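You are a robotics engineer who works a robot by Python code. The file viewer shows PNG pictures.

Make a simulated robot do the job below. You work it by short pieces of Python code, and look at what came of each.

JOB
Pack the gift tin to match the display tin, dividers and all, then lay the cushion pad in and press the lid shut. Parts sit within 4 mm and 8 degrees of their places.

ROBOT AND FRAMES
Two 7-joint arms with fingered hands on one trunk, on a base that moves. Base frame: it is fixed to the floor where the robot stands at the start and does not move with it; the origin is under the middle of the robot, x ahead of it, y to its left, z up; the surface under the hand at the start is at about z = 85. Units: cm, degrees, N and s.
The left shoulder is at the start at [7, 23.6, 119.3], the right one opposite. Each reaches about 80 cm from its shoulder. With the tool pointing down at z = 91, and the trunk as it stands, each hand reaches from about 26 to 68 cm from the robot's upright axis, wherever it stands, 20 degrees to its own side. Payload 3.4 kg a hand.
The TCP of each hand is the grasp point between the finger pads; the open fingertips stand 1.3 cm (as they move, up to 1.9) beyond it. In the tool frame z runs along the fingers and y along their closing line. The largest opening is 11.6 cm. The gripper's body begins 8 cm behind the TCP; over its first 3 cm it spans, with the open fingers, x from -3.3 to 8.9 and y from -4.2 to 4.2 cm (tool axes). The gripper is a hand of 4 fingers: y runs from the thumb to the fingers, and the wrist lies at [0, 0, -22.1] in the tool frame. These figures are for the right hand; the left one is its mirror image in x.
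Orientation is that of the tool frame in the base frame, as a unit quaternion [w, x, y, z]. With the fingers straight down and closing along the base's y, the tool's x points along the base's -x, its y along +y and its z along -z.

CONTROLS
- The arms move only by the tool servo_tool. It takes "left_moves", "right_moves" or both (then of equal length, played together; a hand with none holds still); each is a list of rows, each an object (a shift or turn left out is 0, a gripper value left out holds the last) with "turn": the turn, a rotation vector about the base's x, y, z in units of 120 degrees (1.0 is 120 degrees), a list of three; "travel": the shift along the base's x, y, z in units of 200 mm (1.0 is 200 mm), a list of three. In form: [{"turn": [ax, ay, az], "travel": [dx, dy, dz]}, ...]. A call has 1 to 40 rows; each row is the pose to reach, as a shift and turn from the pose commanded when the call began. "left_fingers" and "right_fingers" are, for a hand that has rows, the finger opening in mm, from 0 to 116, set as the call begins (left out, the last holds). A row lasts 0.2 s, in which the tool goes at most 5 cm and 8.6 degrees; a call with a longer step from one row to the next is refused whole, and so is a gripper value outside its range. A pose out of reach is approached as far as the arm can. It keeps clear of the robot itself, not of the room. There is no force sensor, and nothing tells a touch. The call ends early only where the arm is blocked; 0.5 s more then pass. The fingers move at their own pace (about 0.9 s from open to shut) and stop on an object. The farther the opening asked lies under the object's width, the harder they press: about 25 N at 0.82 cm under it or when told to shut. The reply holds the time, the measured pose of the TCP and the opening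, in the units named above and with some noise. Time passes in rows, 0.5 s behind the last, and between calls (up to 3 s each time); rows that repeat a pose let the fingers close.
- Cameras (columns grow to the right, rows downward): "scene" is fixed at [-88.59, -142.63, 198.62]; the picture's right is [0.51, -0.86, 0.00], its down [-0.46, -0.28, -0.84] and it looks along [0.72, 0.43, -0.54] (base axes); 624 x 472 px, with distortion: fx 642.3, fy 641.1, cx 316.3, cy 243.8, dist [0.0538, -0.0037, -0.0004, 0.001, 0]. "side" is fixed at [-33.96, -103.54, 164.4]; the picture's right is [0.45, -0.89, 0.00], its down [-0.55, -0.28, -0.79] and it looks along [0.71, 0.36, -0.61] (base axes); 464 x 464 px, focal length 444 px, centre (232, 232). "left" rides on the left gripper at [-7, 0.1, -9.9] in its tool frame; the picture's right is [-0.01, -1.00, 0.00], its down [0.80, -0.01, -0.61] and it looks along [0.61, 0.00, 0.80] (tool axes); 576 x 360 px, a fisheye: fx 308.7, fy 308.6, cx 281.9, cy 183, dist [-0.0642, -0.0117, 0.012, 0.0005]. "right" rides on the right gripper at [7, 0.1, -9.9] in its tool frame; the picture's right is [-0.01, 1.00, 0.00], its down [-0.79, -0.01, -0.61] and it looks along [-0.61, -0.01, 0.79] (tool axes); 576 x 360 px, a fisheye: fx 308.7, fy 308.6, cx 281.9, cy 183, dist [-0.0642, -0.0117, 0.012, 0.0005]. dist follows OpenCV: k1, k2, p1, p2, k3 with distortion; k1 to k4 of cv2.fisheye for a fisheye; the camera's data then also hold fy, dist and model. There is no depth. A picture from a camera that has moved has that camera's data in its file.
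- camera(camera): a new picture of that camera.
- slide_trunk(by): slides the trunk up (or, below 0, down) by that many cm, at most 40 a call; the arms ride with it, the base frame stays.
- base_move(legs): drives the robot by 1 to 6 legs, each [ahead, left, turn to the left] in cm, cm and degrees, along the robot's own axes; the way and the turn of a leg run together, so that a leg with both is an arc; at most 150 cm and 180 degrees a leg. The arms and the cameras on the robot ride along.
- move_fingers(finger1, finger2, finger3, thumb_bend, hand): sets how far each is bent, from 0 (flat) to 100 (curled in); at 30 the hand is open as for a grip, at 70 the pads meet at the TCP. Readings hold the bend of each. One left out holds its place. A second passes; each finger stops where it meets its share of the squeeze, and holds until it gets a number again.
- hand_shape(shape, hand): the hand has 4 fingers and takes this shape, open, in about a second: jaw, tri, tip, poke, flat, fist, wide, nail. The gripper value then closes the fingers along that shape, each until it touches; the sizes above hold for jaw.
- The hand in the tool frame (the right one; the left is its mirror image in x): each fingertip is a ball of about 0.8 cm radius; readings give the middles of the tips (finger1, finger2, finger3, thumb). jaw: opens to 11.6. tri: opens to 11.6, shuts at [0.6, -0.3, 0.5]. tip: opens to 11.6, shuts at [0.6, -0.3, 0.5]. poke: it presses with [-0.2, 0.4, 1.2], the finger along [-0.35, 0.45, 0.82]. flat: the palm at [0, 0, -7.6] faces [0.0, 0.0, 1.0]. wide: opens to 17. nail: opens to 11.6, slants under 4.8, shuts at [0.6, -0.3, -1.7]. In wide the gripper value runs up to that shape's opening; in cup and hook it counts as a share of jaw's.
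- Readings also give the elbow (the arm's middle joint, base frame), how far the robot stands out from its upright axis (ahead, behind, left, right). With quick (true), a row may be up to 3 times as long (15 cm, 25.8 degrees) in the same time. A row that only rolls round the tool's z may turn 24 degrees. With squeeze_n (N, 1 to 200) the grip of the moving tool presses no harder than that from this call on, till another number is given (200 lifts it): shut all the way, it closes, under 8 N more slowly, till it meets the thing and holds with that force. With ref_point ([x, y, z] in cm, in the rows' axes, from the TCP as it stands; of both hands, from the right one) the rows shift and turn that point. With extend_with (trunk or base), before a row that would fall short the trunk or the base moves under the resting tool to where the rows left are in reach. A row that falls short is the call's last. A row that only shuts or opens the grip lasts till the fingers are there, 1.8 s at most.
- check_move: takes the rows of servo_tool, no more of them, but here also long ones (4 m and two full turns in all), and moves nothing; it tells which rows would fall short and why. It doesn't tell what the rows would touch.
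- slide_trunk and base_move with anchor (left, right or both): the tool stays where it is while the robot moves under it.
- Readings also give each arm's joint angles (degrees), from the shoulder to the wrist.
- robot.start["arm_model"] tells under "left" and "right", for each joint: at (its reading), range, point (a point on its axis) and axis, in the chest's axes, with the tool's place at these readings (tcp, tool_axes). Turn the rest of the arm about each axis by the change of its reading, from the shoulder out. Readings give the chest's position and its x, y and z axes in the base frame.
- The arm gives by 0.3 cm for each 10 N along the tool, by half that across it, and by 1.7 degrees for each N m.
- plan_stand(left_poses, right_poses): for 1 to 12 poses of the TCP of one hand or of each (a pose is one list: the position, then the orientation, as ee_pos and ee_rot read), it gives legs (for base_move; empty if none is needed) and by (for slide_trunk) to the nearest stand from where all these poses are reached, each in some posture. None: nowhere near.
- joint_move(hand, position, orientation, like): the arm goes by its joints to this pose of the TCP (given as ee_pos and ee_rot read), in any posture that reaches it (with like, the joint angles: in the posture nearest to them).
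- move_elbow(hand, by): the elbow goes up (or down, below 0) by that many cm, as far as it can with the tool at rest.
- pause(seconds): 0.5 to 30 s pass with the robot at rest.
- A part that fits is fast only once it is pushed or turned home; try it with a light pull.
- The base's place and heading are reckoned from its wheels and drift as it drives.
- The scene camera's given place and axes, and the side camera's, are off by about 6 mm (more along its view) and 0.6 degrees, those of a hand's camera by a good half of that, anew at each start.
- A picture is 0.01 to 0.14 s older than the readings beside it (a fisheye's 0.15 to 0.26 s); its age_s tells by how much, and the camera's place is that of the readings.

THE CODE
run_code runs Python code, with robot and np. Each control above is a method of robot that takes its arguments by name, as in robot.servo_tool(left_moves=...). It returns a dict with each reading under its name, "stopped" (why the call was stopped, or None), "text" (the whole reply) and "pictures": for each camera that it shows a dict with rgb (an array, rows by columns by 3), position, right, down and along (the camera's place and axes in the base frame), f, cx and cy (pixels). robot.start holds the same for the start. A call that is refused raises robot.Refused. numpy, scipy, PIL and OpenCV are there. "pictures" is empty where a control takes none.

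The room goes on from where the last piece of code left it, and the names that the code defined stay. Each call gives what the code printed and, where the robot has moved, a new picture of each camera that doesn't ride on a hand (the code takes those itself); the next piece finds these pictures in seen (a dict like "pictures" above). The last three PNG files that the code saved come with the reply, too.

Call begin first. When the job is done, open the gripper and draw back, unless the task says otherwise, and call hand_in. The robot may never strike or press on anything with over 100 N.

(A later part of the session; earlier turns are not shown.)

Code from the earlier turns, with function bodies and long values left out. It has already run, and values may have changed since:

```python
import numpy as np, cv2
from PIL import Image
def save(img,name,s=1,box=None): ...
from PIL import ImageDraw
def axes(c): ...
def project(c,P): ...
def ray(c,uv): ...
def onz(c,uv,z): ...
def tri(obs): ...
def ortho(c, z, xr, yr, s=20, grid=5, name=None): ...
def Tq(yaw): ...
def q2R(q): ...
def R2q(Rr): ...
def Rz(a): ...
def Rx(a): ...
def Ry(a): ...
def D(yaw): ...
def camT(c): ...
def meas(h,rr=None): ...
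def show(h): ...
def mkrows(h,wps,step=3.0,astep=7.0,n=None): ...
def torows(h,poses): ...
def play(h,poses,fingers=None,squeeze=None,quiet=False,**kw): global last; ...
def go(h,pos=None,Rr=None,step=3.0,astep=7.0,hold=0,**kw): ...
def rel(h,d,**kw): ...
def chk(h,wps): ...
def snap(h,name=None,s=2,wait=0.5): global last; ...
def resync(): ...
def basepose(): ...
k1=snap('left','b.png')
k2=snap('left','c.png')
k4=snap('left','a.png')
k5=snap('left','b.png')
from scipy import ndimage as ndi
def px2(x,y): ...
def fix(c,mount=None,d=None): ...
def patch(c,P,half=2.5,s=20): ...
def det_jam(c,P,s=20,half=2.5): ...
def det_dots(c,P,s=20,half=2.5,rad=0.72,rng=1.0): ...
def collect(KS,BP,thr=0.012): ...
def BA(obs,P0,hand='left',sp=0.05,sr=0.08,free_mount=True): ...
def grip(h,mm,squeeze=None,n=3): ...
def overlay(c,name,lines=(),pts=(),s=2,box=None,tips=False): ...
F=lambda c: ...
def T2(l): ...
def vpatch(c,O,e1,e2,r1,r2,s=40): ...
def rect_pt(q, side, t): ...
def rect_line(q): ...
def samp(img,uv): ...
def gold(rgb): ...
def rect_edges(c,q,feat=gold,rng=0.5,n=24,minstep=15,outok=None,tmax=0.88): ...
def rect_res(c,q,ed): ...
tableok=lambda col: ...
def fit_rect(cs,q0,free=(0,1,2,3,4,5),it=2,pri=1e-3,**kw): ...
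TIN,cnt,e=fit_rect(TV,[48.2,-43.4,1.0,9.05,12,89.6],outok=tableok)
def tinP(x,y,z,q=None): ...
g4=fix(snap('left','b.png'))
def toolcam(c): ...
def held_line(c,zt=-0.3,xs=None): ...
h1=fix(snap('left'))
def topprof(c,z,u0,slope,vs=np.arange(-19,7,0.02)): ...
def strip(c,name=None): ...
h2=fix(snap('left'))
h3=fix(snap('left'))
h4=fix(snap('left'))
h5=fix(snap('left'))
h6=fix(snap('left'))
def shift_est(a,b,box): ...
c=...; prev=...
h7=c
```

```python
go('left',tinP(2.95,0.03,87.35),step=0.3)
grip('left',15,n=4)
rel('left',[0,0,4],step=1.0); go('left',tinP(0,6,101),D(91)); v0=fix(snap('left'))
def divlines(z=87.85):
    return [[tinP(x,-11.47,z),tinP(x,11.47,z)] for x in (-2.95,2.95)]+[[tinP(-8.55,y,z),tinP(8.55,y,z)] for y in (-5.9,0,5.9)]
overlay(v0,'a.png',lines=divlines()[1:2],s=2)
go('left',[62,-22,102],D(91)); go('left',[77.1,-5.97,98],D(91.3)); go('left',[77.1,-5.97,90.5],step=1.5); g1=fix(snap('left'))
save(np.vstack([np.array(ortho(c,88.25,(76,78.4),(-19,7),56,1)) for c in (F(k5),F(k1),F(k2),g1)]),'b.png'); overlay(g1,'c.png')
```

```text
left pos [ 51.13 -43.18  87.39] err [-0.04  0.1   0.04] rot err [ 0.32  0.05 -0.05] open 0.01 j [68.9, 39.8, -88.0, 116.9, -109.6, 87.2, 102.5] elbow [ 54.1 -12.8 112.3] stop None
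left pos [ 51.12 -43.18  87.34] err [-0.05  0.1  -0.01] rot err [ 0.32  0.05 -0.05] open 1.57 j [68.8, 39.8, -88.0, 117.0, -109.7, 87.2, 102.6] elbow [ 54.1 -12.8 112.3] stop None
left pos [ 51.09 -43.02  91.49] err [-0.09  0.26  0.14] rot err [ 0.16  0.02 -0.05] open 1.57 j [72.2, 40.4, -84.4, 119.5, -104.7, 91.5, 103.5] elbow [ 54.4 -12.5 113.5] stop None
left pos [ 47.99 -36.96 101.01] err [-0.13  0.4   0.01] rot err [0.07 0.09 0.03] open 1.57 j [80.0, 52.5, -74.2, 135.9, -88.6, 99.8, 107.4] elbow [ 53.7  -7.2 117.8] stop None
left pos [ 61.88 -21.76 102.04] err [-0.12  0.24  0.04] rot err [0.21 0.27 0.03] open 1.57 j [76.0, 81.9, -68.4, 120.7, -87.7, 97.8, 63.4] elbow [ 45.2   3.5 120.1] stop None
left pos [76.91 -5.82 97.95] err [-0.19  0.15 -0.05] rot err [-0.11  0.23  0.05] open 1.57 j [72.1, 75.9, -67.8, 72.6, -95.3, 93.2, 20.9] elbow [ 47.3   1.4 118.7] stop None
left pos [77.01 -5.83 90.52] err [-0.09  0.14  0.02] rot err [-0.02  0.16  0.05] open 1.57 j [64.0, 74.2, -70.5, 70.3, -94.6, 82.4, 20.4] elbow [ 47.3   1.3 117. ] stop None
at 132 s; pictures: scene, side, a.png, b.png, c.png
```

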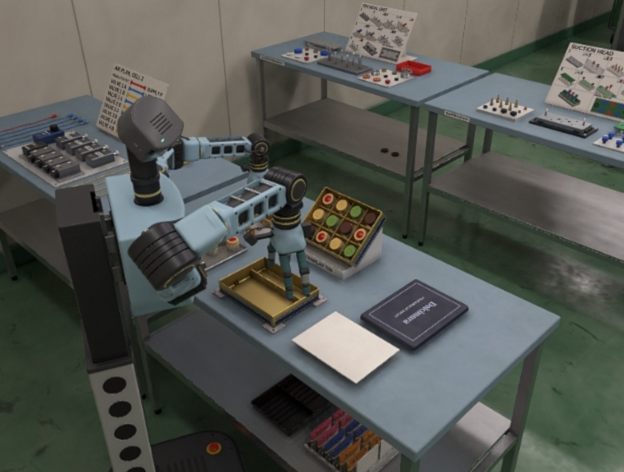

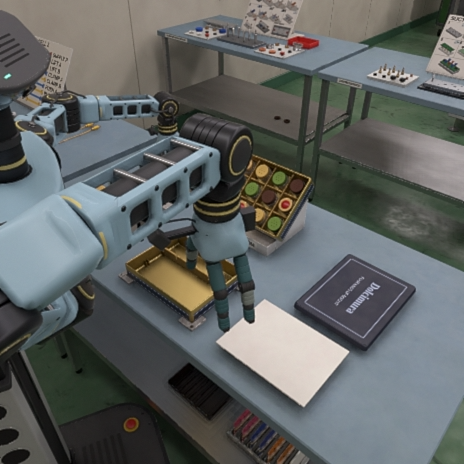

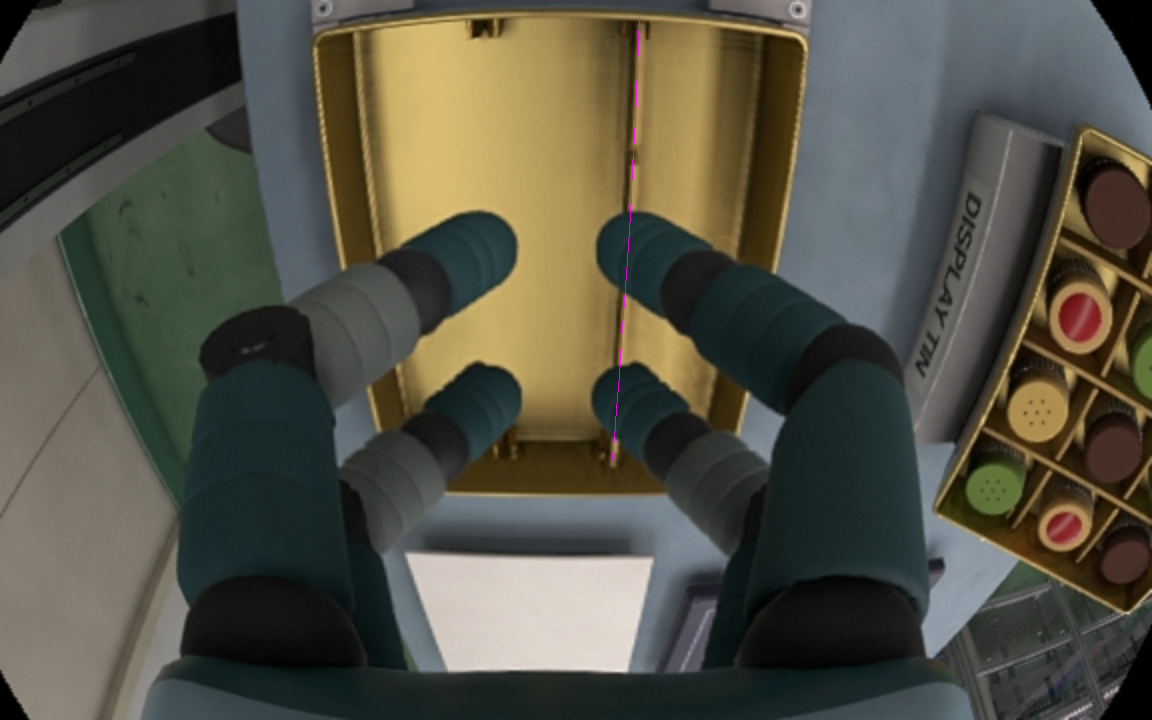

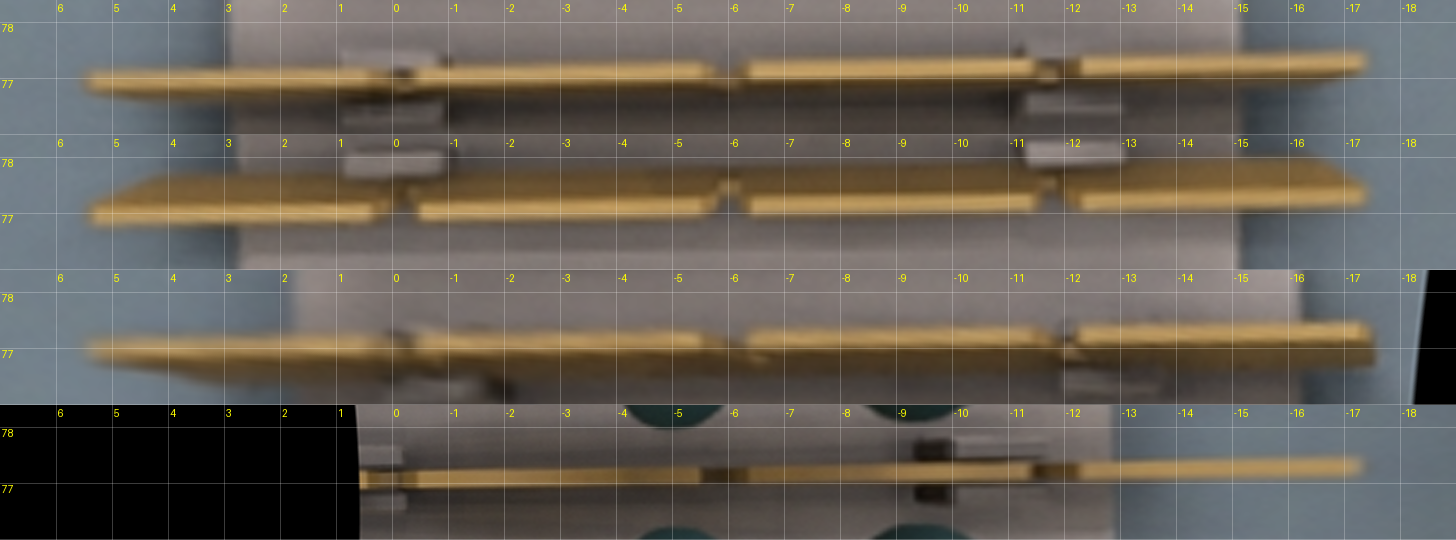

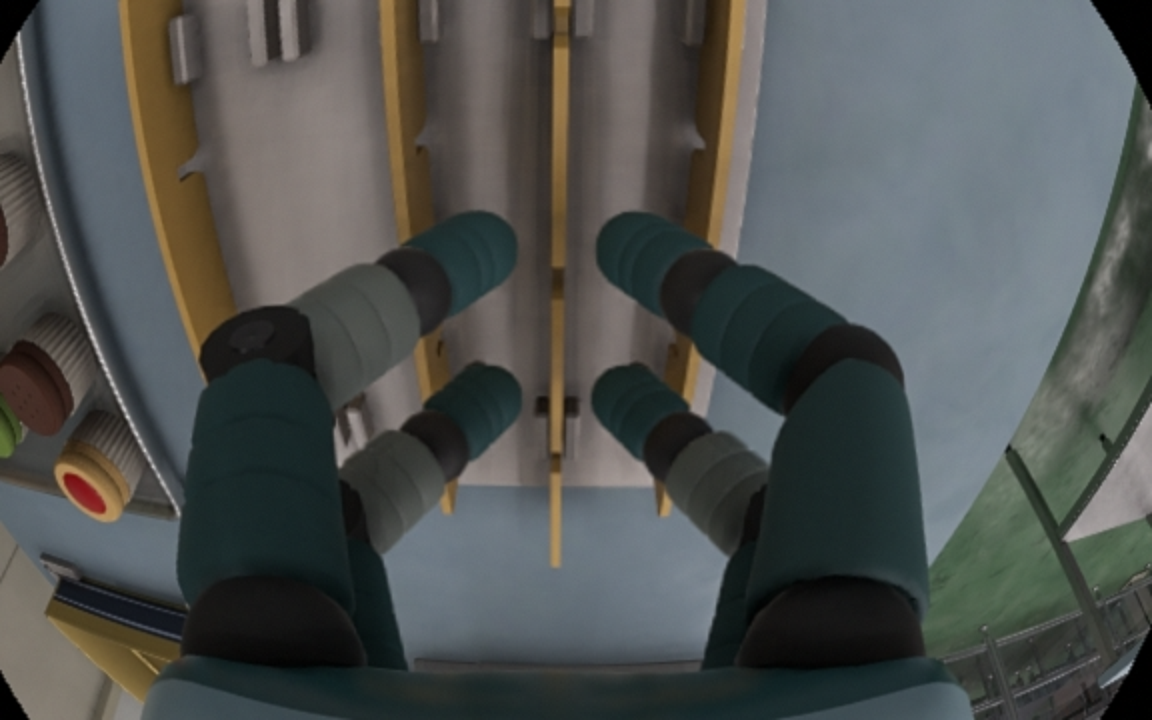

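```python
go('left',[77.15,-5.96,87.8],step=0.8)
grip('left',0,squeeze=12,n=5)
rel('left',[0,0,1.6],step=0.4); rel('left',[0,0,6],step=1.5); g5=fix(snap('left')); kk=held_line(g5)
go('left',[74,-8,100]); go('left',[58,-28,101],D(91)); yw=90.94+np.degrees(kk[0])-0.1
go('left',tinP(-2.95,0.03,97),D(yw)); go('left',tinP(-2.95,0.03,92.6),step=1.5); h1b=fix(snap('left'))
held_line(h1b); print(fit_rect([h1b],TIN,free=(0,1,2),outok=tableok))
save(np.hstack([strip(c) for c in (g4,g5,h1,h1b)]),'a.png'); overlay(h1b,'b.png',lines=[rect_line(TIN)]+divlines()[1:2])
```

```text
left pos [77.04 -5.83 87.72] err [-0.11  0.13 -0.08] rot err [-0.02  0.16  0.05] open 1.57 j [61.4, 72.5, -71.4, 68.0, -94.5, 78.7, 19.7] elbow [ 47.7   0.8 116.5] stop None
left pos [77.03 -5.83 87.72] err [-0.12  0.13 -0.08] rot err [-0.02  0.16  0.05] open 0.01 j [61.3, 72.5, -71.4, 68.0, -94.5, 78.7, 19.7] elbow [ 47.7   0.8 116.5] stop None
left pos [77.18 -5.63 89.38] err [ 0.03  0.33 -0.02] rot err [0.16 0.02 0.05] open 0.01 j [62.7, 73.5, -70.6, 69.2, -94.7, 80.9, 20.0] elbow [ 47.9   1.1 116.4] stop None
left pos [77.   -5.8  95.38] err [-0.15  0.16 -0.02] rot err [0.16 0.02 0.05] open 0.01 j [68.1, 75.5, -67.4, 72.1, -95.6, 89.6, 20.8] elbow [ 47.3   1.6 118.3] stop None
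held: y0 0.010 yaw 0.16 deg width 0.33 n 27 rms 0.005
left pos [ 74.08  -7.82 100.04] err [0.08 0.18 0.04] rot err [0.16 0.02 0.05] open 0.01 j [70.4, 81.0, -64.7, 84.9, -93.6, 95.5, 28.2] elbow [ 45.7   3.3 119.2] stop None
left pos [ 57.83 -27.89 100.98] err [-0.17  0.11 -0.02] rot err [ 0.    0.   -0.06] open 0.01 j [72.0, 73.2, -65.6, 127.5, -89.8, 98.7, 78.0] elbow [ 47.9   1.  118.4] stop None
left pos [ 45.18 -43.39  96.9 ] err [-0.09 -0.01 -0.1 ] rot err [-0.02  0.16 -0.06] open 0.0 j [71.5, 36.1, -76.4, 129.6, -100.0, 101.1, 115.4] elbow [ 55.1 -14.9 113.8] stop None
left pos [ 45.29 -43.21  92.72] err [0.01 0.16 0.12] rot err [-0.02  0.16 -0.06] open 0.0 j [67.3, 37.0, -81.2, 128.3, -107.3, 96.9, 113.5] elbow [ 54.7 -14.2 112. ] stop None
held: y0 -0.037 yaw -0.10 deg width 0.33 n 24 rms 0.007
(array([ 48.202, -43.324,   0.986,   9.08 ,  12.024,  89.601]), [[18, 0, 9, 15]], np.float64(0.010082198417576294))
at 145 s; pictures: scene, side, a.png, b.png
```

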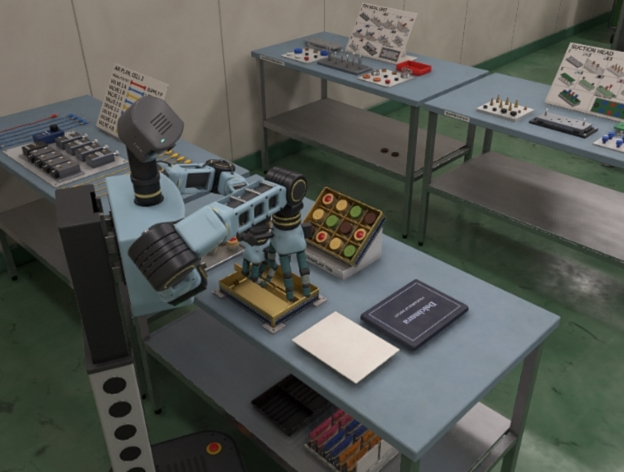

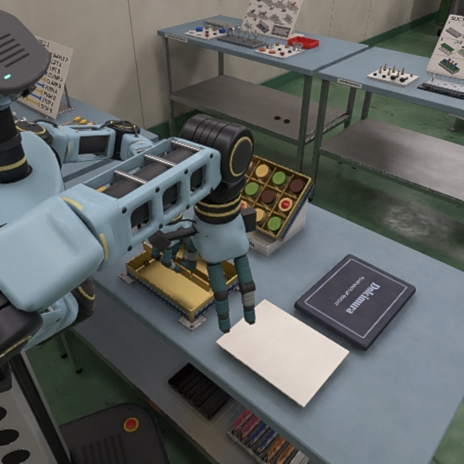

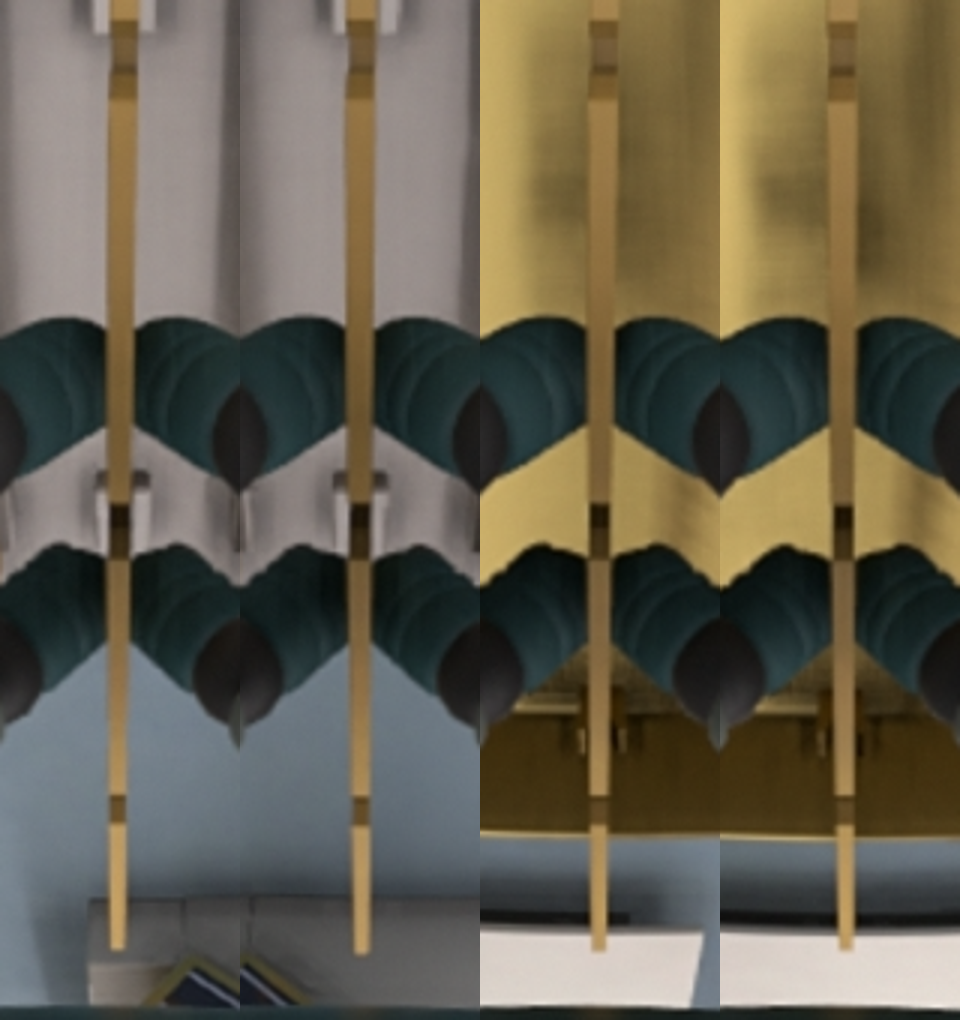

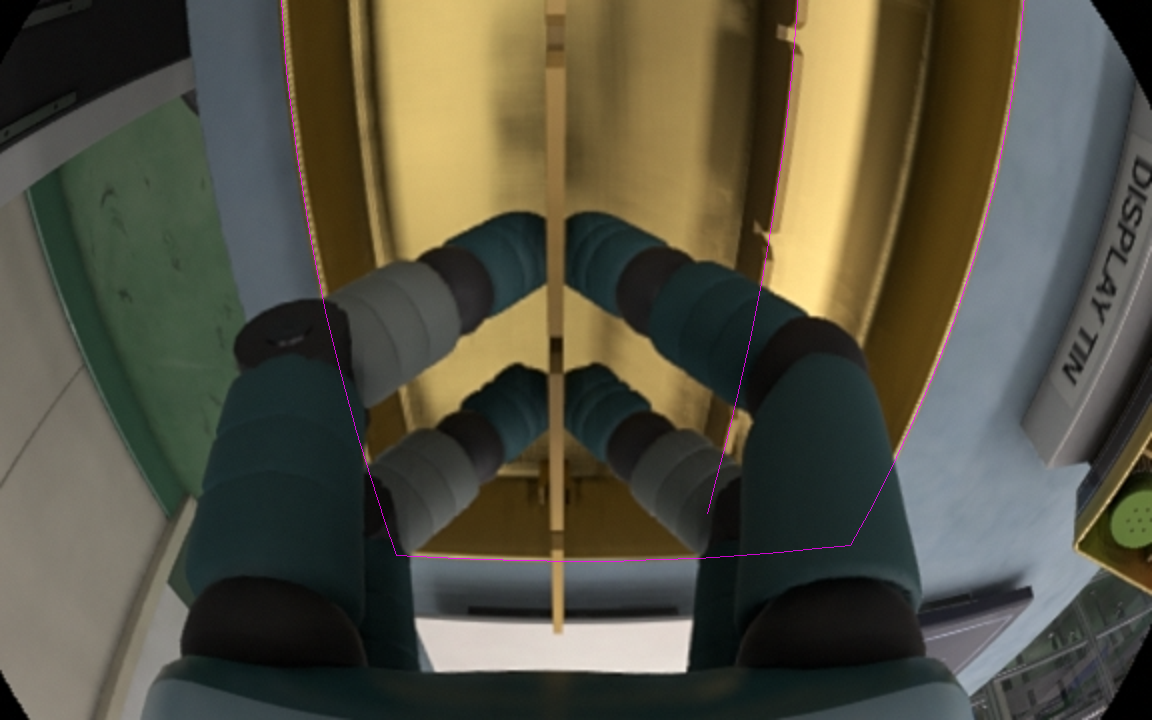

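```python
go('left',tinP(-3.0,0.03,92.6),D(90.8))
go('left',tinP(-3.0,0.03,91.2),step=0.3); a1=fix(snap('left')); held_line(a1)
print('slip',shift_est(h1b,a1,(272,160,284,195)))
assert abs(shift_est(h1b,a1,(272,160,284,195))[1])<1
go('left',tinP(-3.0,0.03,89.0),step=0.4); a2=fix(snap('left')); held_line(a2)
go('left',tinP(-3.0,0.03,88.0),step=0.25); a3=fix(snap('left')); held_line(a3)
save(np.hstack([strip(c) for c in (h1b,a1,a2,a3)]),'a.png')
```

```text
left pos [ 45.18 -43.22  92.65] err [-0.05  0.16  0.05] rot err [0.   0.   0.14] open 0.0 j [67.3, 37.0, -81.2, 128.5, -107.3, 97.0, 113.7] elbow [ 54.7 -14.2 112. ] stop None
left pos [ 45.16 -43.3   91.18] err [-0.06  0.08 -0.02] rot err [-0.02  0.16  0.14] open 0.0 j [66.0, 37.2, -82.6, 127.8, -109.5, 95.6, 113.2] elbow [ 54.  -13.9 111.3] stop None
held: y0 -0.035 yaw -0.08 deg width 0.33 n 24 rms 0.006
slip [-0.02 -0.14]
left pos [ 45.09 -43.21  88.93] err [-0.13  0.16 -0.07] rot err [-0.02  0.16  0.14] open 0.0 j [64.0, 37.1, -84.9, 126.3, -113.0, 93.3, 112.3] elbow [ 53.6 -14.2 110.6] stop None
held: y0 -0.037 yaw -0.07 deg width 0.33 n 23 rms 0.006
left pos [ 45.02 -43.24  88.05] err [-0.21  0.13  0.05] rot err [-0.02  0.16  0.14] open 0.0 j [63.1, 37.0, -85.8, 125.6, -114.4, 92.3, 112.0] elbow [ 53.3 -13.9 109.9] stop None
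held: y0 -0.037 yaw -0.06 deg width 0.33 n 23 rms 0.011
at 152 s; pictures: scene, side, a.png
```

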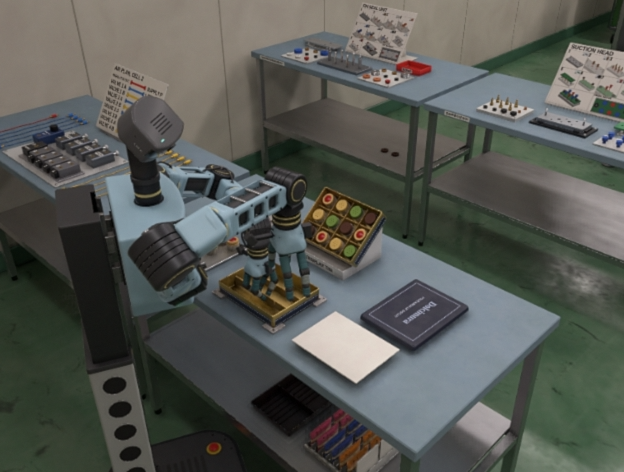

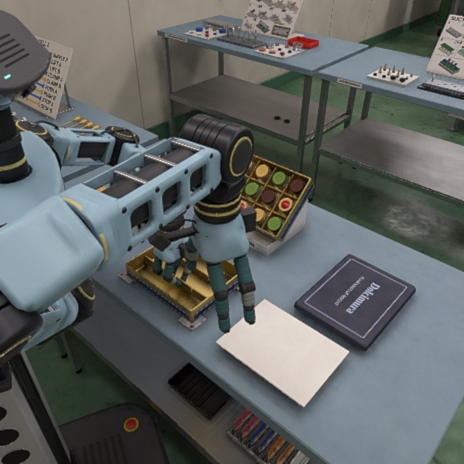

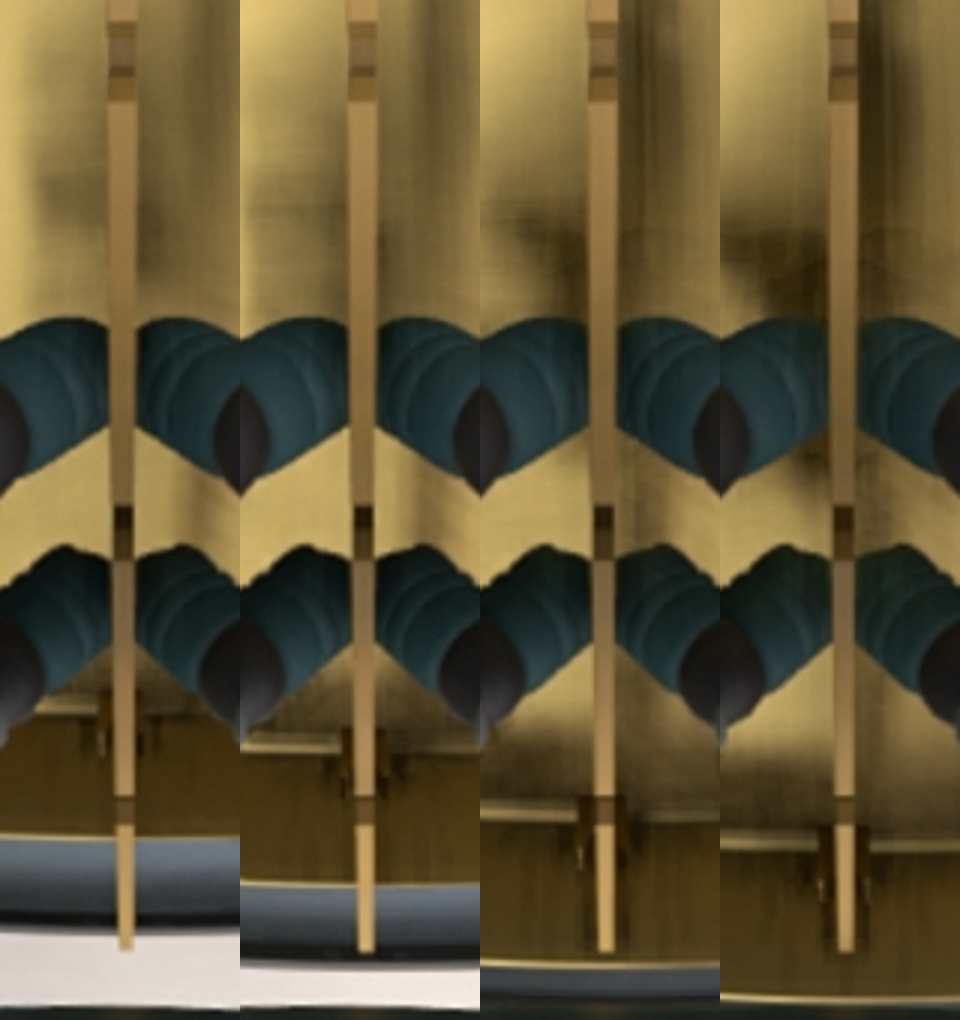

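```python
go('left',tinP(-3.0,0.03,87.5),step=0.2); a4=fix(snap('left'))
go('left',tinP(-3.0,0.03,87.15),step=0.15); a5=fix(snap('left'))
print(shift_est(a3,a4,(290,275,340,300)),shift_est(a4,a5,(290,275,340,300))); held_line(a5)
go('left',tinP(-3.0,0.03,87.4),step=0.3)
grip('left',15,n=4)
rel('left',[0,0,4],step=1.0); go('left',tinP(0,0,99),D(91)); go('left',tinP(0,0,100),D(0.94),fingers=116); v1=fix(snap('left'))
go('left',tinP(5,0,100)); v2=fix(snap('left'))
overlay(v1,'a.png',lines=[rect_line(TIN)])
def tin_ortho(c,z,s=40,q=None,hx=10,hy=13):
    q=TIN if q is None else q
    xs=np.arange(hx,-hx,-1/s); ys=np.arange(hy,-hy,-1/s); X,Y=np.meshgrid(xs,ys,indexing='ij')
    P=Rz(q[2]).apply(np.stack([X,Y,0*X],-1).reshape(-1,3)).reshape(X.shape+(3,))+[q[0],q[1],z]
    uv=project(c,P).astype(np.float32); im=Image.fromarray(cv2.remap(c['rgb'],uv[...,0],uv[...,1],cv2.INTER_CUBIC)); d=ImageDraw.Draw(im,'RGBA')
    for x in (-2.95,2.95): d.line([(0,(hx-x)*s),(im.width,(hx-x)*s)],fill=(255,0,255,110))
    for y in (-5.9,0,5.9): d.line([((hy-y)*s,0),((hy-y)*s,im.height)],fill=(255,0,255,110))
    return np.array(im)
save(np.vstack([tin_ortho(c,87.85,50,hx=5) for c in (v1,v2)]),'b.png')
for c in (v1,v2): print(fit_rect([c],TIN,free=(0,1,2),outok=tableok))
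```

```text
left pos [ 45.19 -43.31  87.5 ] err [-0.03  0.07  0.  ] rot err [-0.02  0.16  0.14] open 0.01 j [62.7, 37.0, -86.3, 125.2, -115.1, 91.8, 111.7] elbow [ 53.5 -13.9 110. ] stop None
left pos [ 45.15 -43.16  87.47] err [-0.08  0.22  0.32] rot err [-0.09  0.07  0.14] open 0.1 j [62.5, 37.0, -86.4, 125.0, -115.4, 91.6, 111.7] elbow [ 53.4 -13.8 110.1] stop None
None [1.34 0.8 ]
held: y0 -0.039 yaw 0.21 deg width 0.33 n 21 rms 0.010
left pos [ 45.13 -43.14  87.48] err [-0.09  0.24  0.08] rot err [-0.09  0.07  0.23] open 0.11 j [62.5, 37.1, -86.3, 125.2, -115.4, 91.6, 111.8] elbow [ 53.3 -13.8 110.1] stop None
left pos [ 45.13 -43.13  87.45] err [-0.09  0.25  0.05] rot err [-0.02  0.16  0.14] open 1.77 j [62.5, 37.0, -86.4, 125.1, -115.4, 91.7, 111.7] elbow [ 53.  -13.8 110. ] stop None
left pos [ 45.16 -43.23  91.47] err [-0.07  0.15  0.07] rot err [0.   0.   0.14] open 1.77 j [65.8, 37.2, -82.0, 128.0, -109.4, 96.1, 113.2] elbow [ 53.9 -14.2 111. ] stop None
left pos [ 48.1  -43.22  99.07] err [-0.13  0.13  0.07] rot err [-0.09  0.07 -0.06] open 1.77 j [76.0, 38.3, -75.0, 125.9, -95.3, 101.2, 110.3] elbow [ 55.3 -13.9 115.6] stop None
left pos [ 48.24 -43.21  99.93] err [ 0.01  0.15 -0.07] rot err [ 0.24 -0.08  0.05] open 11.46 j [78.6, 38.3, -76.4, 125.6, -93.6, 100.5, 20.7] elbow [ 55.4 -14.2 117. ] stop None
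left pos [ 53.3  -43.01  99.98] err [ 0.08  0.26 -0.02] rot err [0.23 0.03 0.17] open 11.46 j [78.9, 40.4, -75.8, 117.6, -94.3, 100.1, 10.6] elbow [ 55.3 -13.1 117.3] stop None
(array([ 48.139, -43.432,   0.645,   9.08 ,  12.024,  89.601]), [[0, 18, 24, 17]], np.float64(0.029801478954158966))
(array([ 48.15 , -43.409,   0.449,   9.08 ,  12.024,  89.601]), [[16, 12, 24, 11]], np.float64(0.03905187817917444))
at 164 s; pictures: scene, side, a.png, b.png
```

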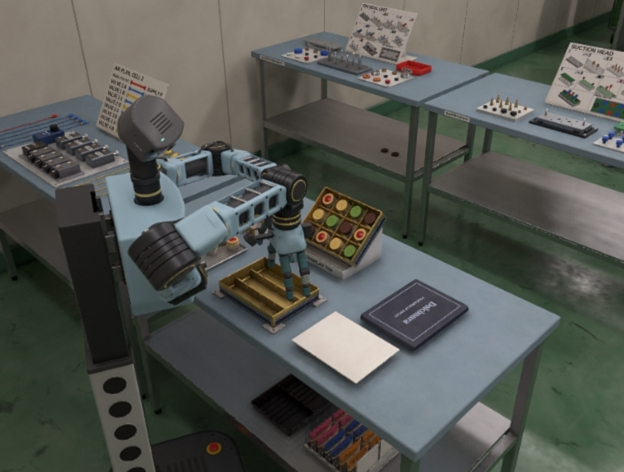

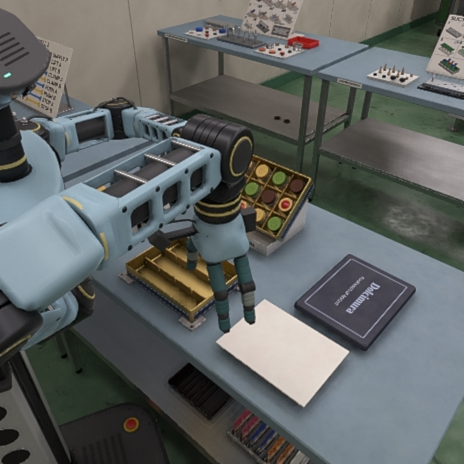

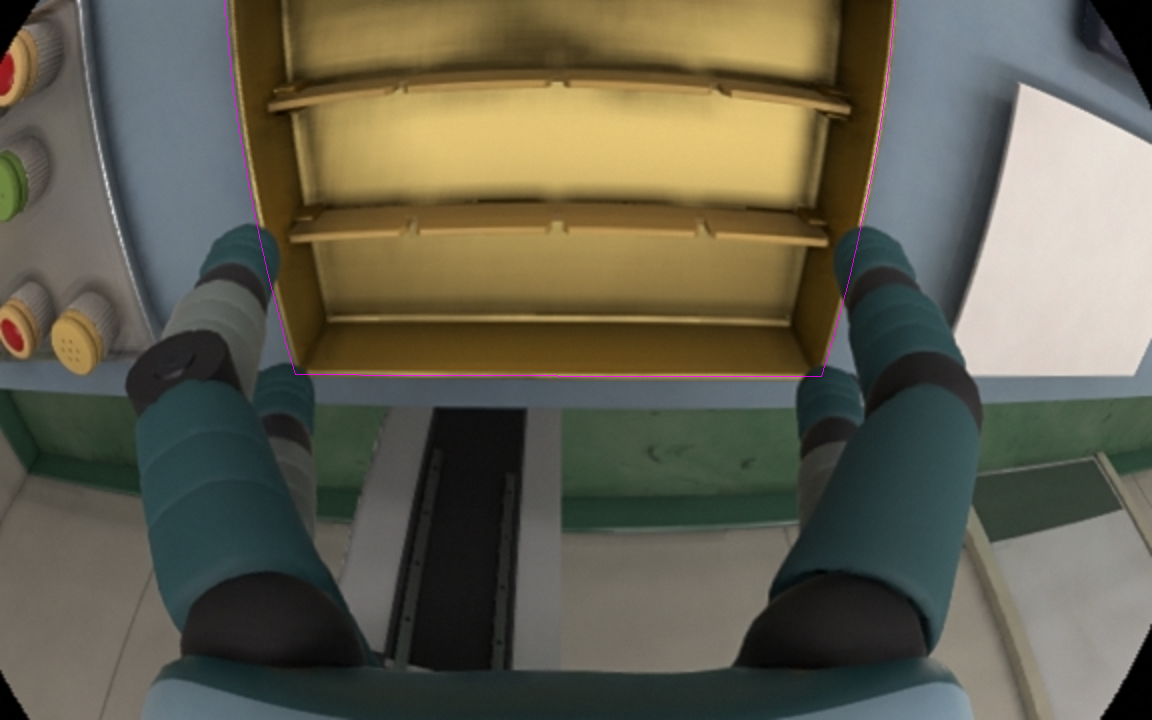

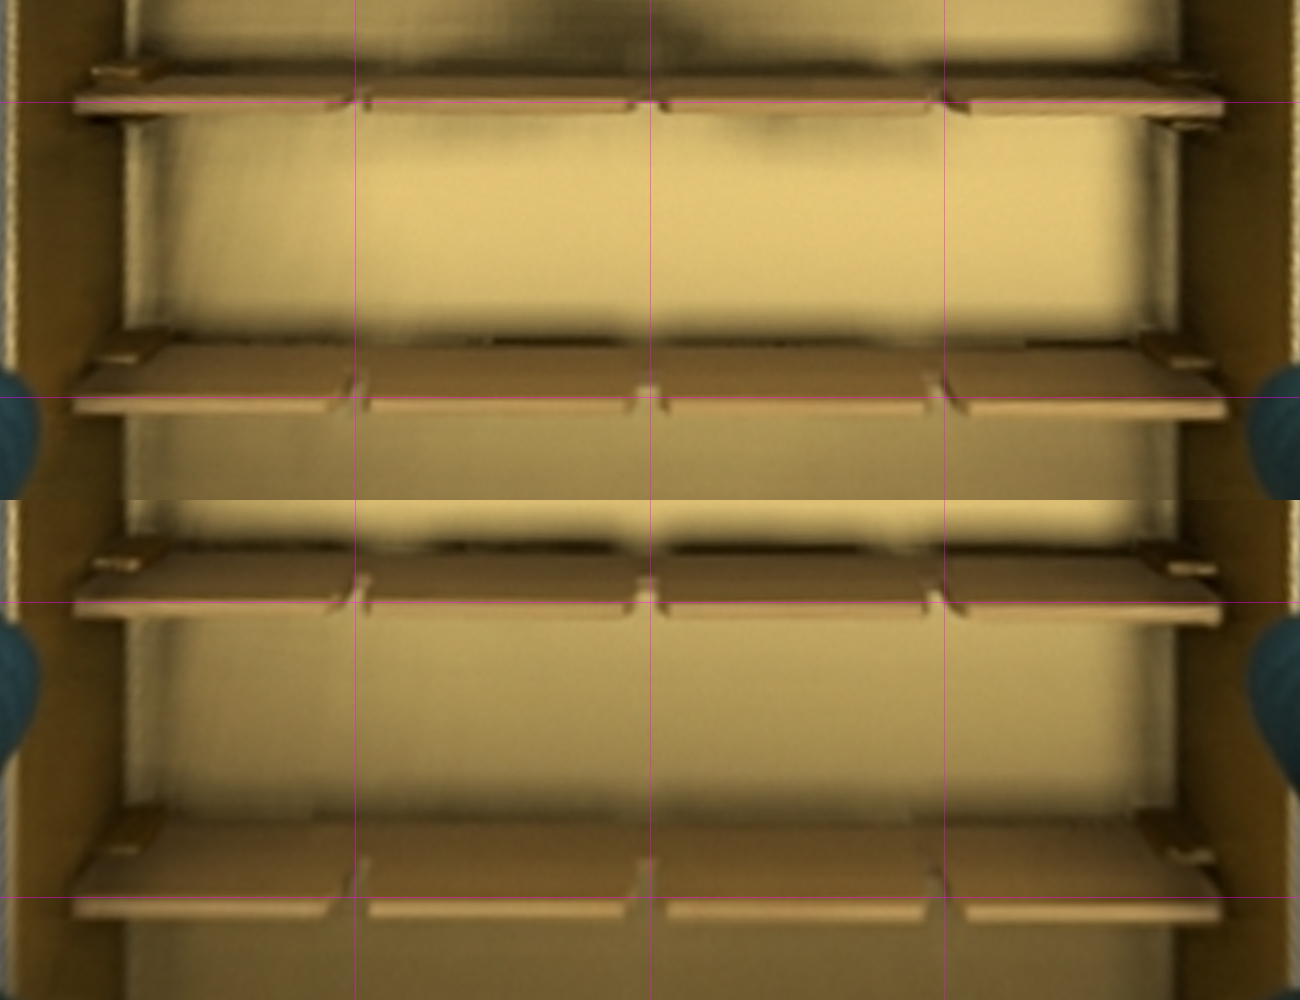

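```python
go('left',[58,-30,102],D(50),fingers=15); go('left',[66.57,-6.12,99],D(91)); go('left',[66.57,-6.12,90.5],step=1.5); g1=fix(snap('left'))
save(np.vstack([np.array(ortho(c,88.25,(u-1,u+1),(-16,4),70,1)) for u,cs in ((66.6,(F(k5),F(k4),g1)),(73.6,(F(k5),F(k1))),(80.6,(F(k5),F(k1)))) for c in cs]),'b.png'); overlay(g1,'c.png')
```

```text
left pos [ 57.96 -29.77 102.1 ] err [-0.04  0.23  0.1 ] rot err [0.   0.   0.02] open 1.43 j [76.6, 69.0, -68.6, 125.7, -88.9, 99.7, 39.8] elbow [ 49.8  -0.7 118.8] stop None
left pos [66.44 -5.78 99.11] err [-0.13  0.34  0.11] rot err [ 0.16  0.02 -0.22] open 1.42 j [68.8, 98.5, -69.6, 105.1, -87.5, 88.5, 31.7] elbow [ 38.9   7.  121.8] stop None
left pos [66.52 -5.75 90.51] err [-0.05  0.37  0.01] rot err [ 0.16  0.02 -0.13] open 1.42 j [61.0, 95.8, -76.8, 102.9, -91.0, 74.1, 32.2] elbow [ 39.8   6.7 120.8] stop None
at 172 s; pictures: scene, side, b.png, c.png
```

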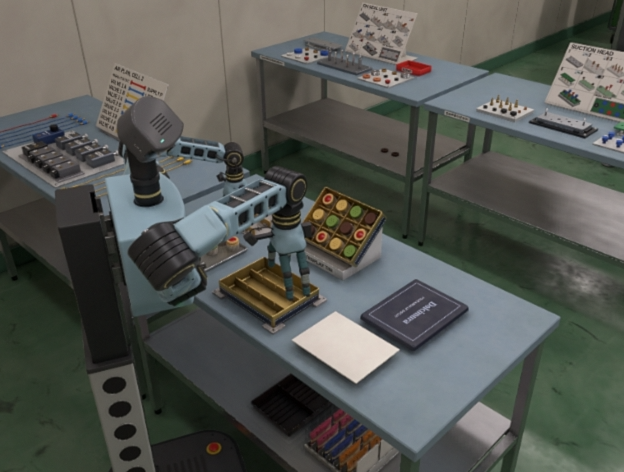

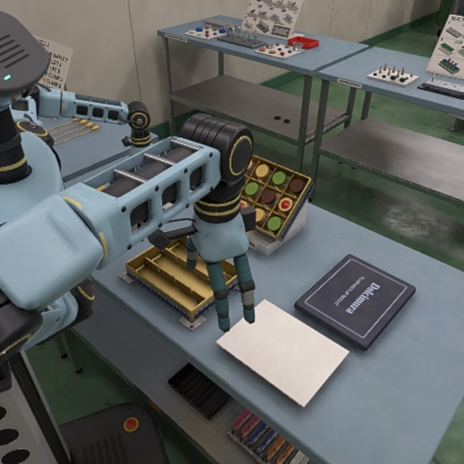

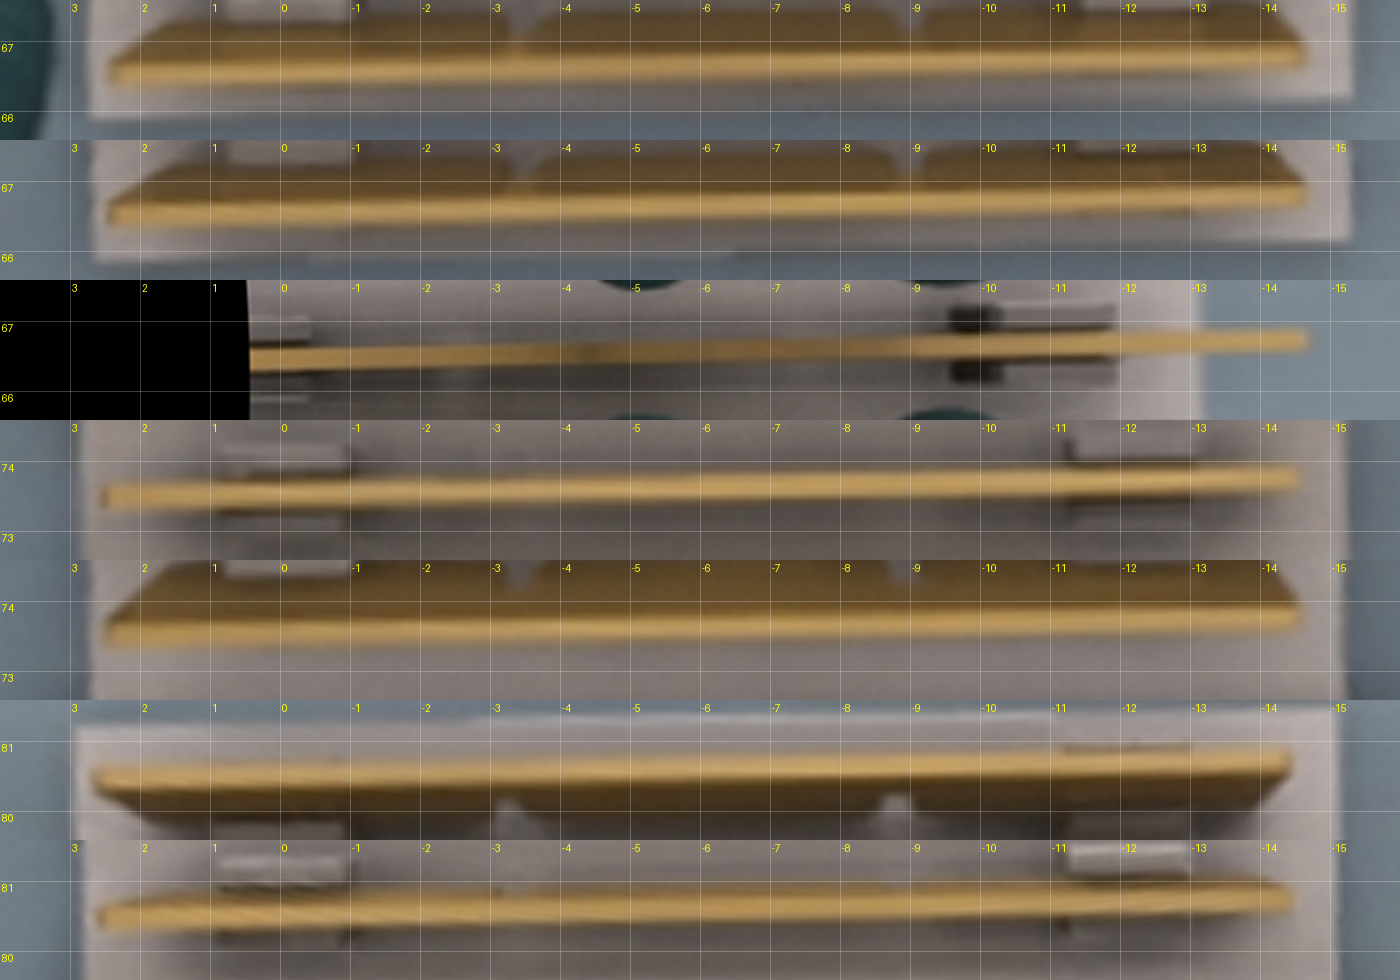

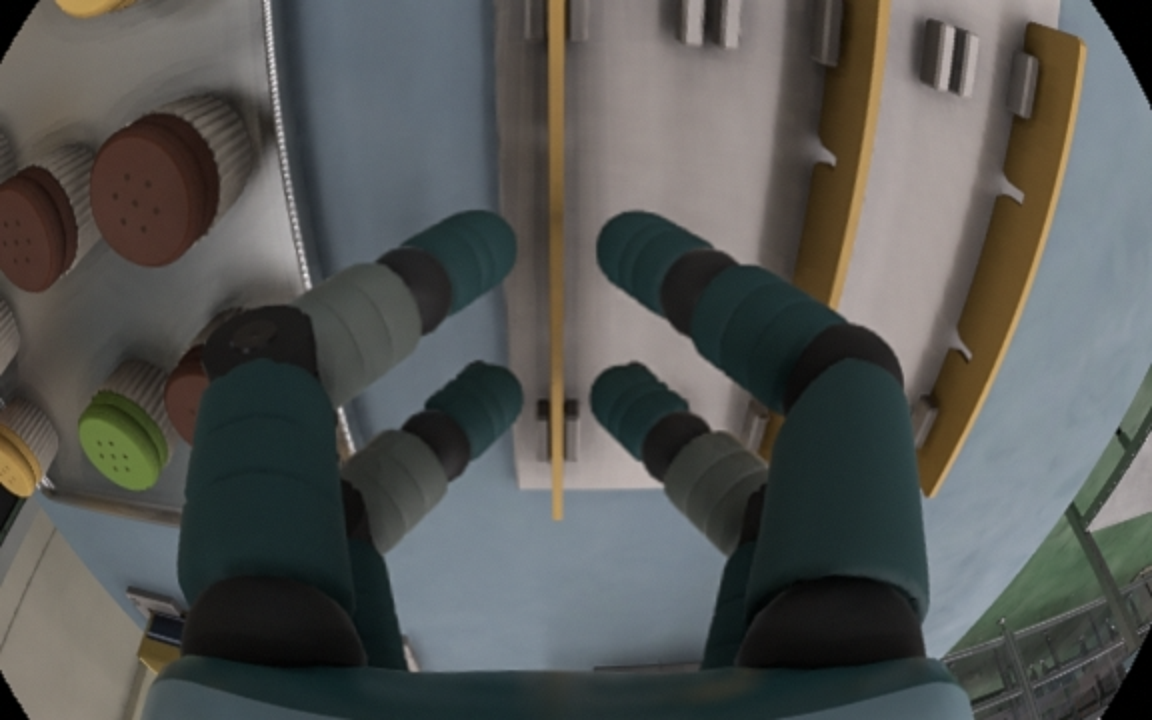

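```python
go('left',[66.58,-6.18,88.15],D(91.1),step=0.8); g2=fix(snap('left'))
grip('left',0,squeeze=12,n=5); g3=fix(snap('left'))
rel('left',[0,0,1.6],step=0.4); rel('left',[0,0,6],step=1.5); s1=fix(snap('left')); kk=held_line(s1,-0.1,np.arange(-5.5,8,0.5))
save(np.vstack([np.array(ortho(c,88.25,(65.6,67.6),(-16,4),70,1)) for c in (g1,g2,g3)]),'b.png')
def held_end(c,zt,k=None,x0=8.55):
    tc=toolcam(c); xs=np.arange(x0-1.5,x0+1.5,0.01); y=0 if k is None else np.polyval(k,xs)
    pr=samp(ndi.spline_filter(gold(c['rgb'])),project(tc,np.stack([xs,y+0*xs,zt+0*xs],-1)))
    return xs[np.argmin(ndi.gaussian_filter1d(pr,5,order=1))]
print('end',held_end(s1,-0.1,kk),'long',held_end(g4,-0.45,None,11.47),held_end(g5,-0.45,None,11.47))
go('left',[64,-10,100]); go('left',[56,-30,101],D(45)); go('left',tinP(0,0.04,97),D(0.8)); 
go('left',tinP(0,0.04,93),step=1.5); s2=fix(snap('left')); held_line(s2,-0.1,np.arange(-5.5,8,0.5))
print(fit_rect([s2],TIN,free=(0,1,2),outok=tableok))
overlay(s2,'a.png',lines=[rect_line(TIN)])
```

```text
left pos [66.42 -5.95 88.25] err [-0.16  0.23  0.1 ] rot err [0.23 0.11 0.09] open 1.42 j [59.1, 94.2, -78.4, 101.4, -91.8, 70.8, 32.7] elbow [ 40.    6.3 120.3] stop None
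left pos [66.38 -5.96 88.21] err [-0.2   0.22  0.06] rot err [0.07 0.09 0.  ] open 0.07 j [59.0, 94.3, -78.4, 101.5, -91.9, 70.6, 32.7] elbow [ 40.7   6.5 120.7] stop None
left pos [66.5  -6.03 89.74] err [-0.08  0.15 -0.01] rot err [0.16 0.02 0.  ] open 0.07 j [59.9, 95.3, -76.9, 102.5, -91.2, 73.0, 32.6] elbow [ 40.4   6.6 121. ] stop None
left pos [66.53 -6.06 95.77] err [-0.05  0.12  0.02] rot err [ 0.09 -0.07  0.  ] open 0.07 j [63.4, 98.0, -70.3, 104.8, -88.4, 82.6, 32.3] elbow [ 39.    7.  121.7] stop None
held: y0 -0.039 yaw 0.04 deg width 0.32 n 27 rms 0.008
end 8.49999999999997 long 11.38999999999997 11.609999999999966
left pos [ 63.88  -9.74 100.03] err [-0.12  0.26  0.03] rot err [ 0.18 -0.14 -0.07] open 0.07 j [65.9, 99.2, -65.0, 114.2, -86.4, 89.6, 40.7] elbow [ 38.7   7.3 122.1] stop None
left pos [ 55.86 -29.9  101.03] err [-0.14  0.1   0.03] rot err [-0.06  0.1  -0.2 ] open 0.07 j [71.6, 69.2, -64.1, 129.9, -89.3, 100.7, 38.0] elbow [ 49.4  -0.5 117.7] stop None
left pos [ 48.02 -43.21  97.13] err [-0.2   0.1   0.13] rot err [ 0.05 -0.34 -0.05] open 0.07 j [71.4, 37.7, -74.3, 125.8, -100.0, 101.9, 19.6] elbow [ 54.7 -14.  113.5] stop None
left pos [ 48.22 -43.14  92.94] err [-0.    0.18 -0.06] rot err [ 0.15 -0.21 -0.05] open 0.07 j [67.6, 38.5, -78.3, 124.9, -106.2, 97.8, 18.1] elbow [ 54.3 -13.3 112.1] stop None
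held: y0 -0.059 yaw 0.54 deg width 0.31 n 23 rms 0.062
(array([ 48.222, -43.298,   0.767,   9.08 ,  12.024,  89.601]), [[0, 21, 0, 22]], np.float64(0.05982248618713726))
at 186 s; pictures: scene, side, b.png, a.png
```

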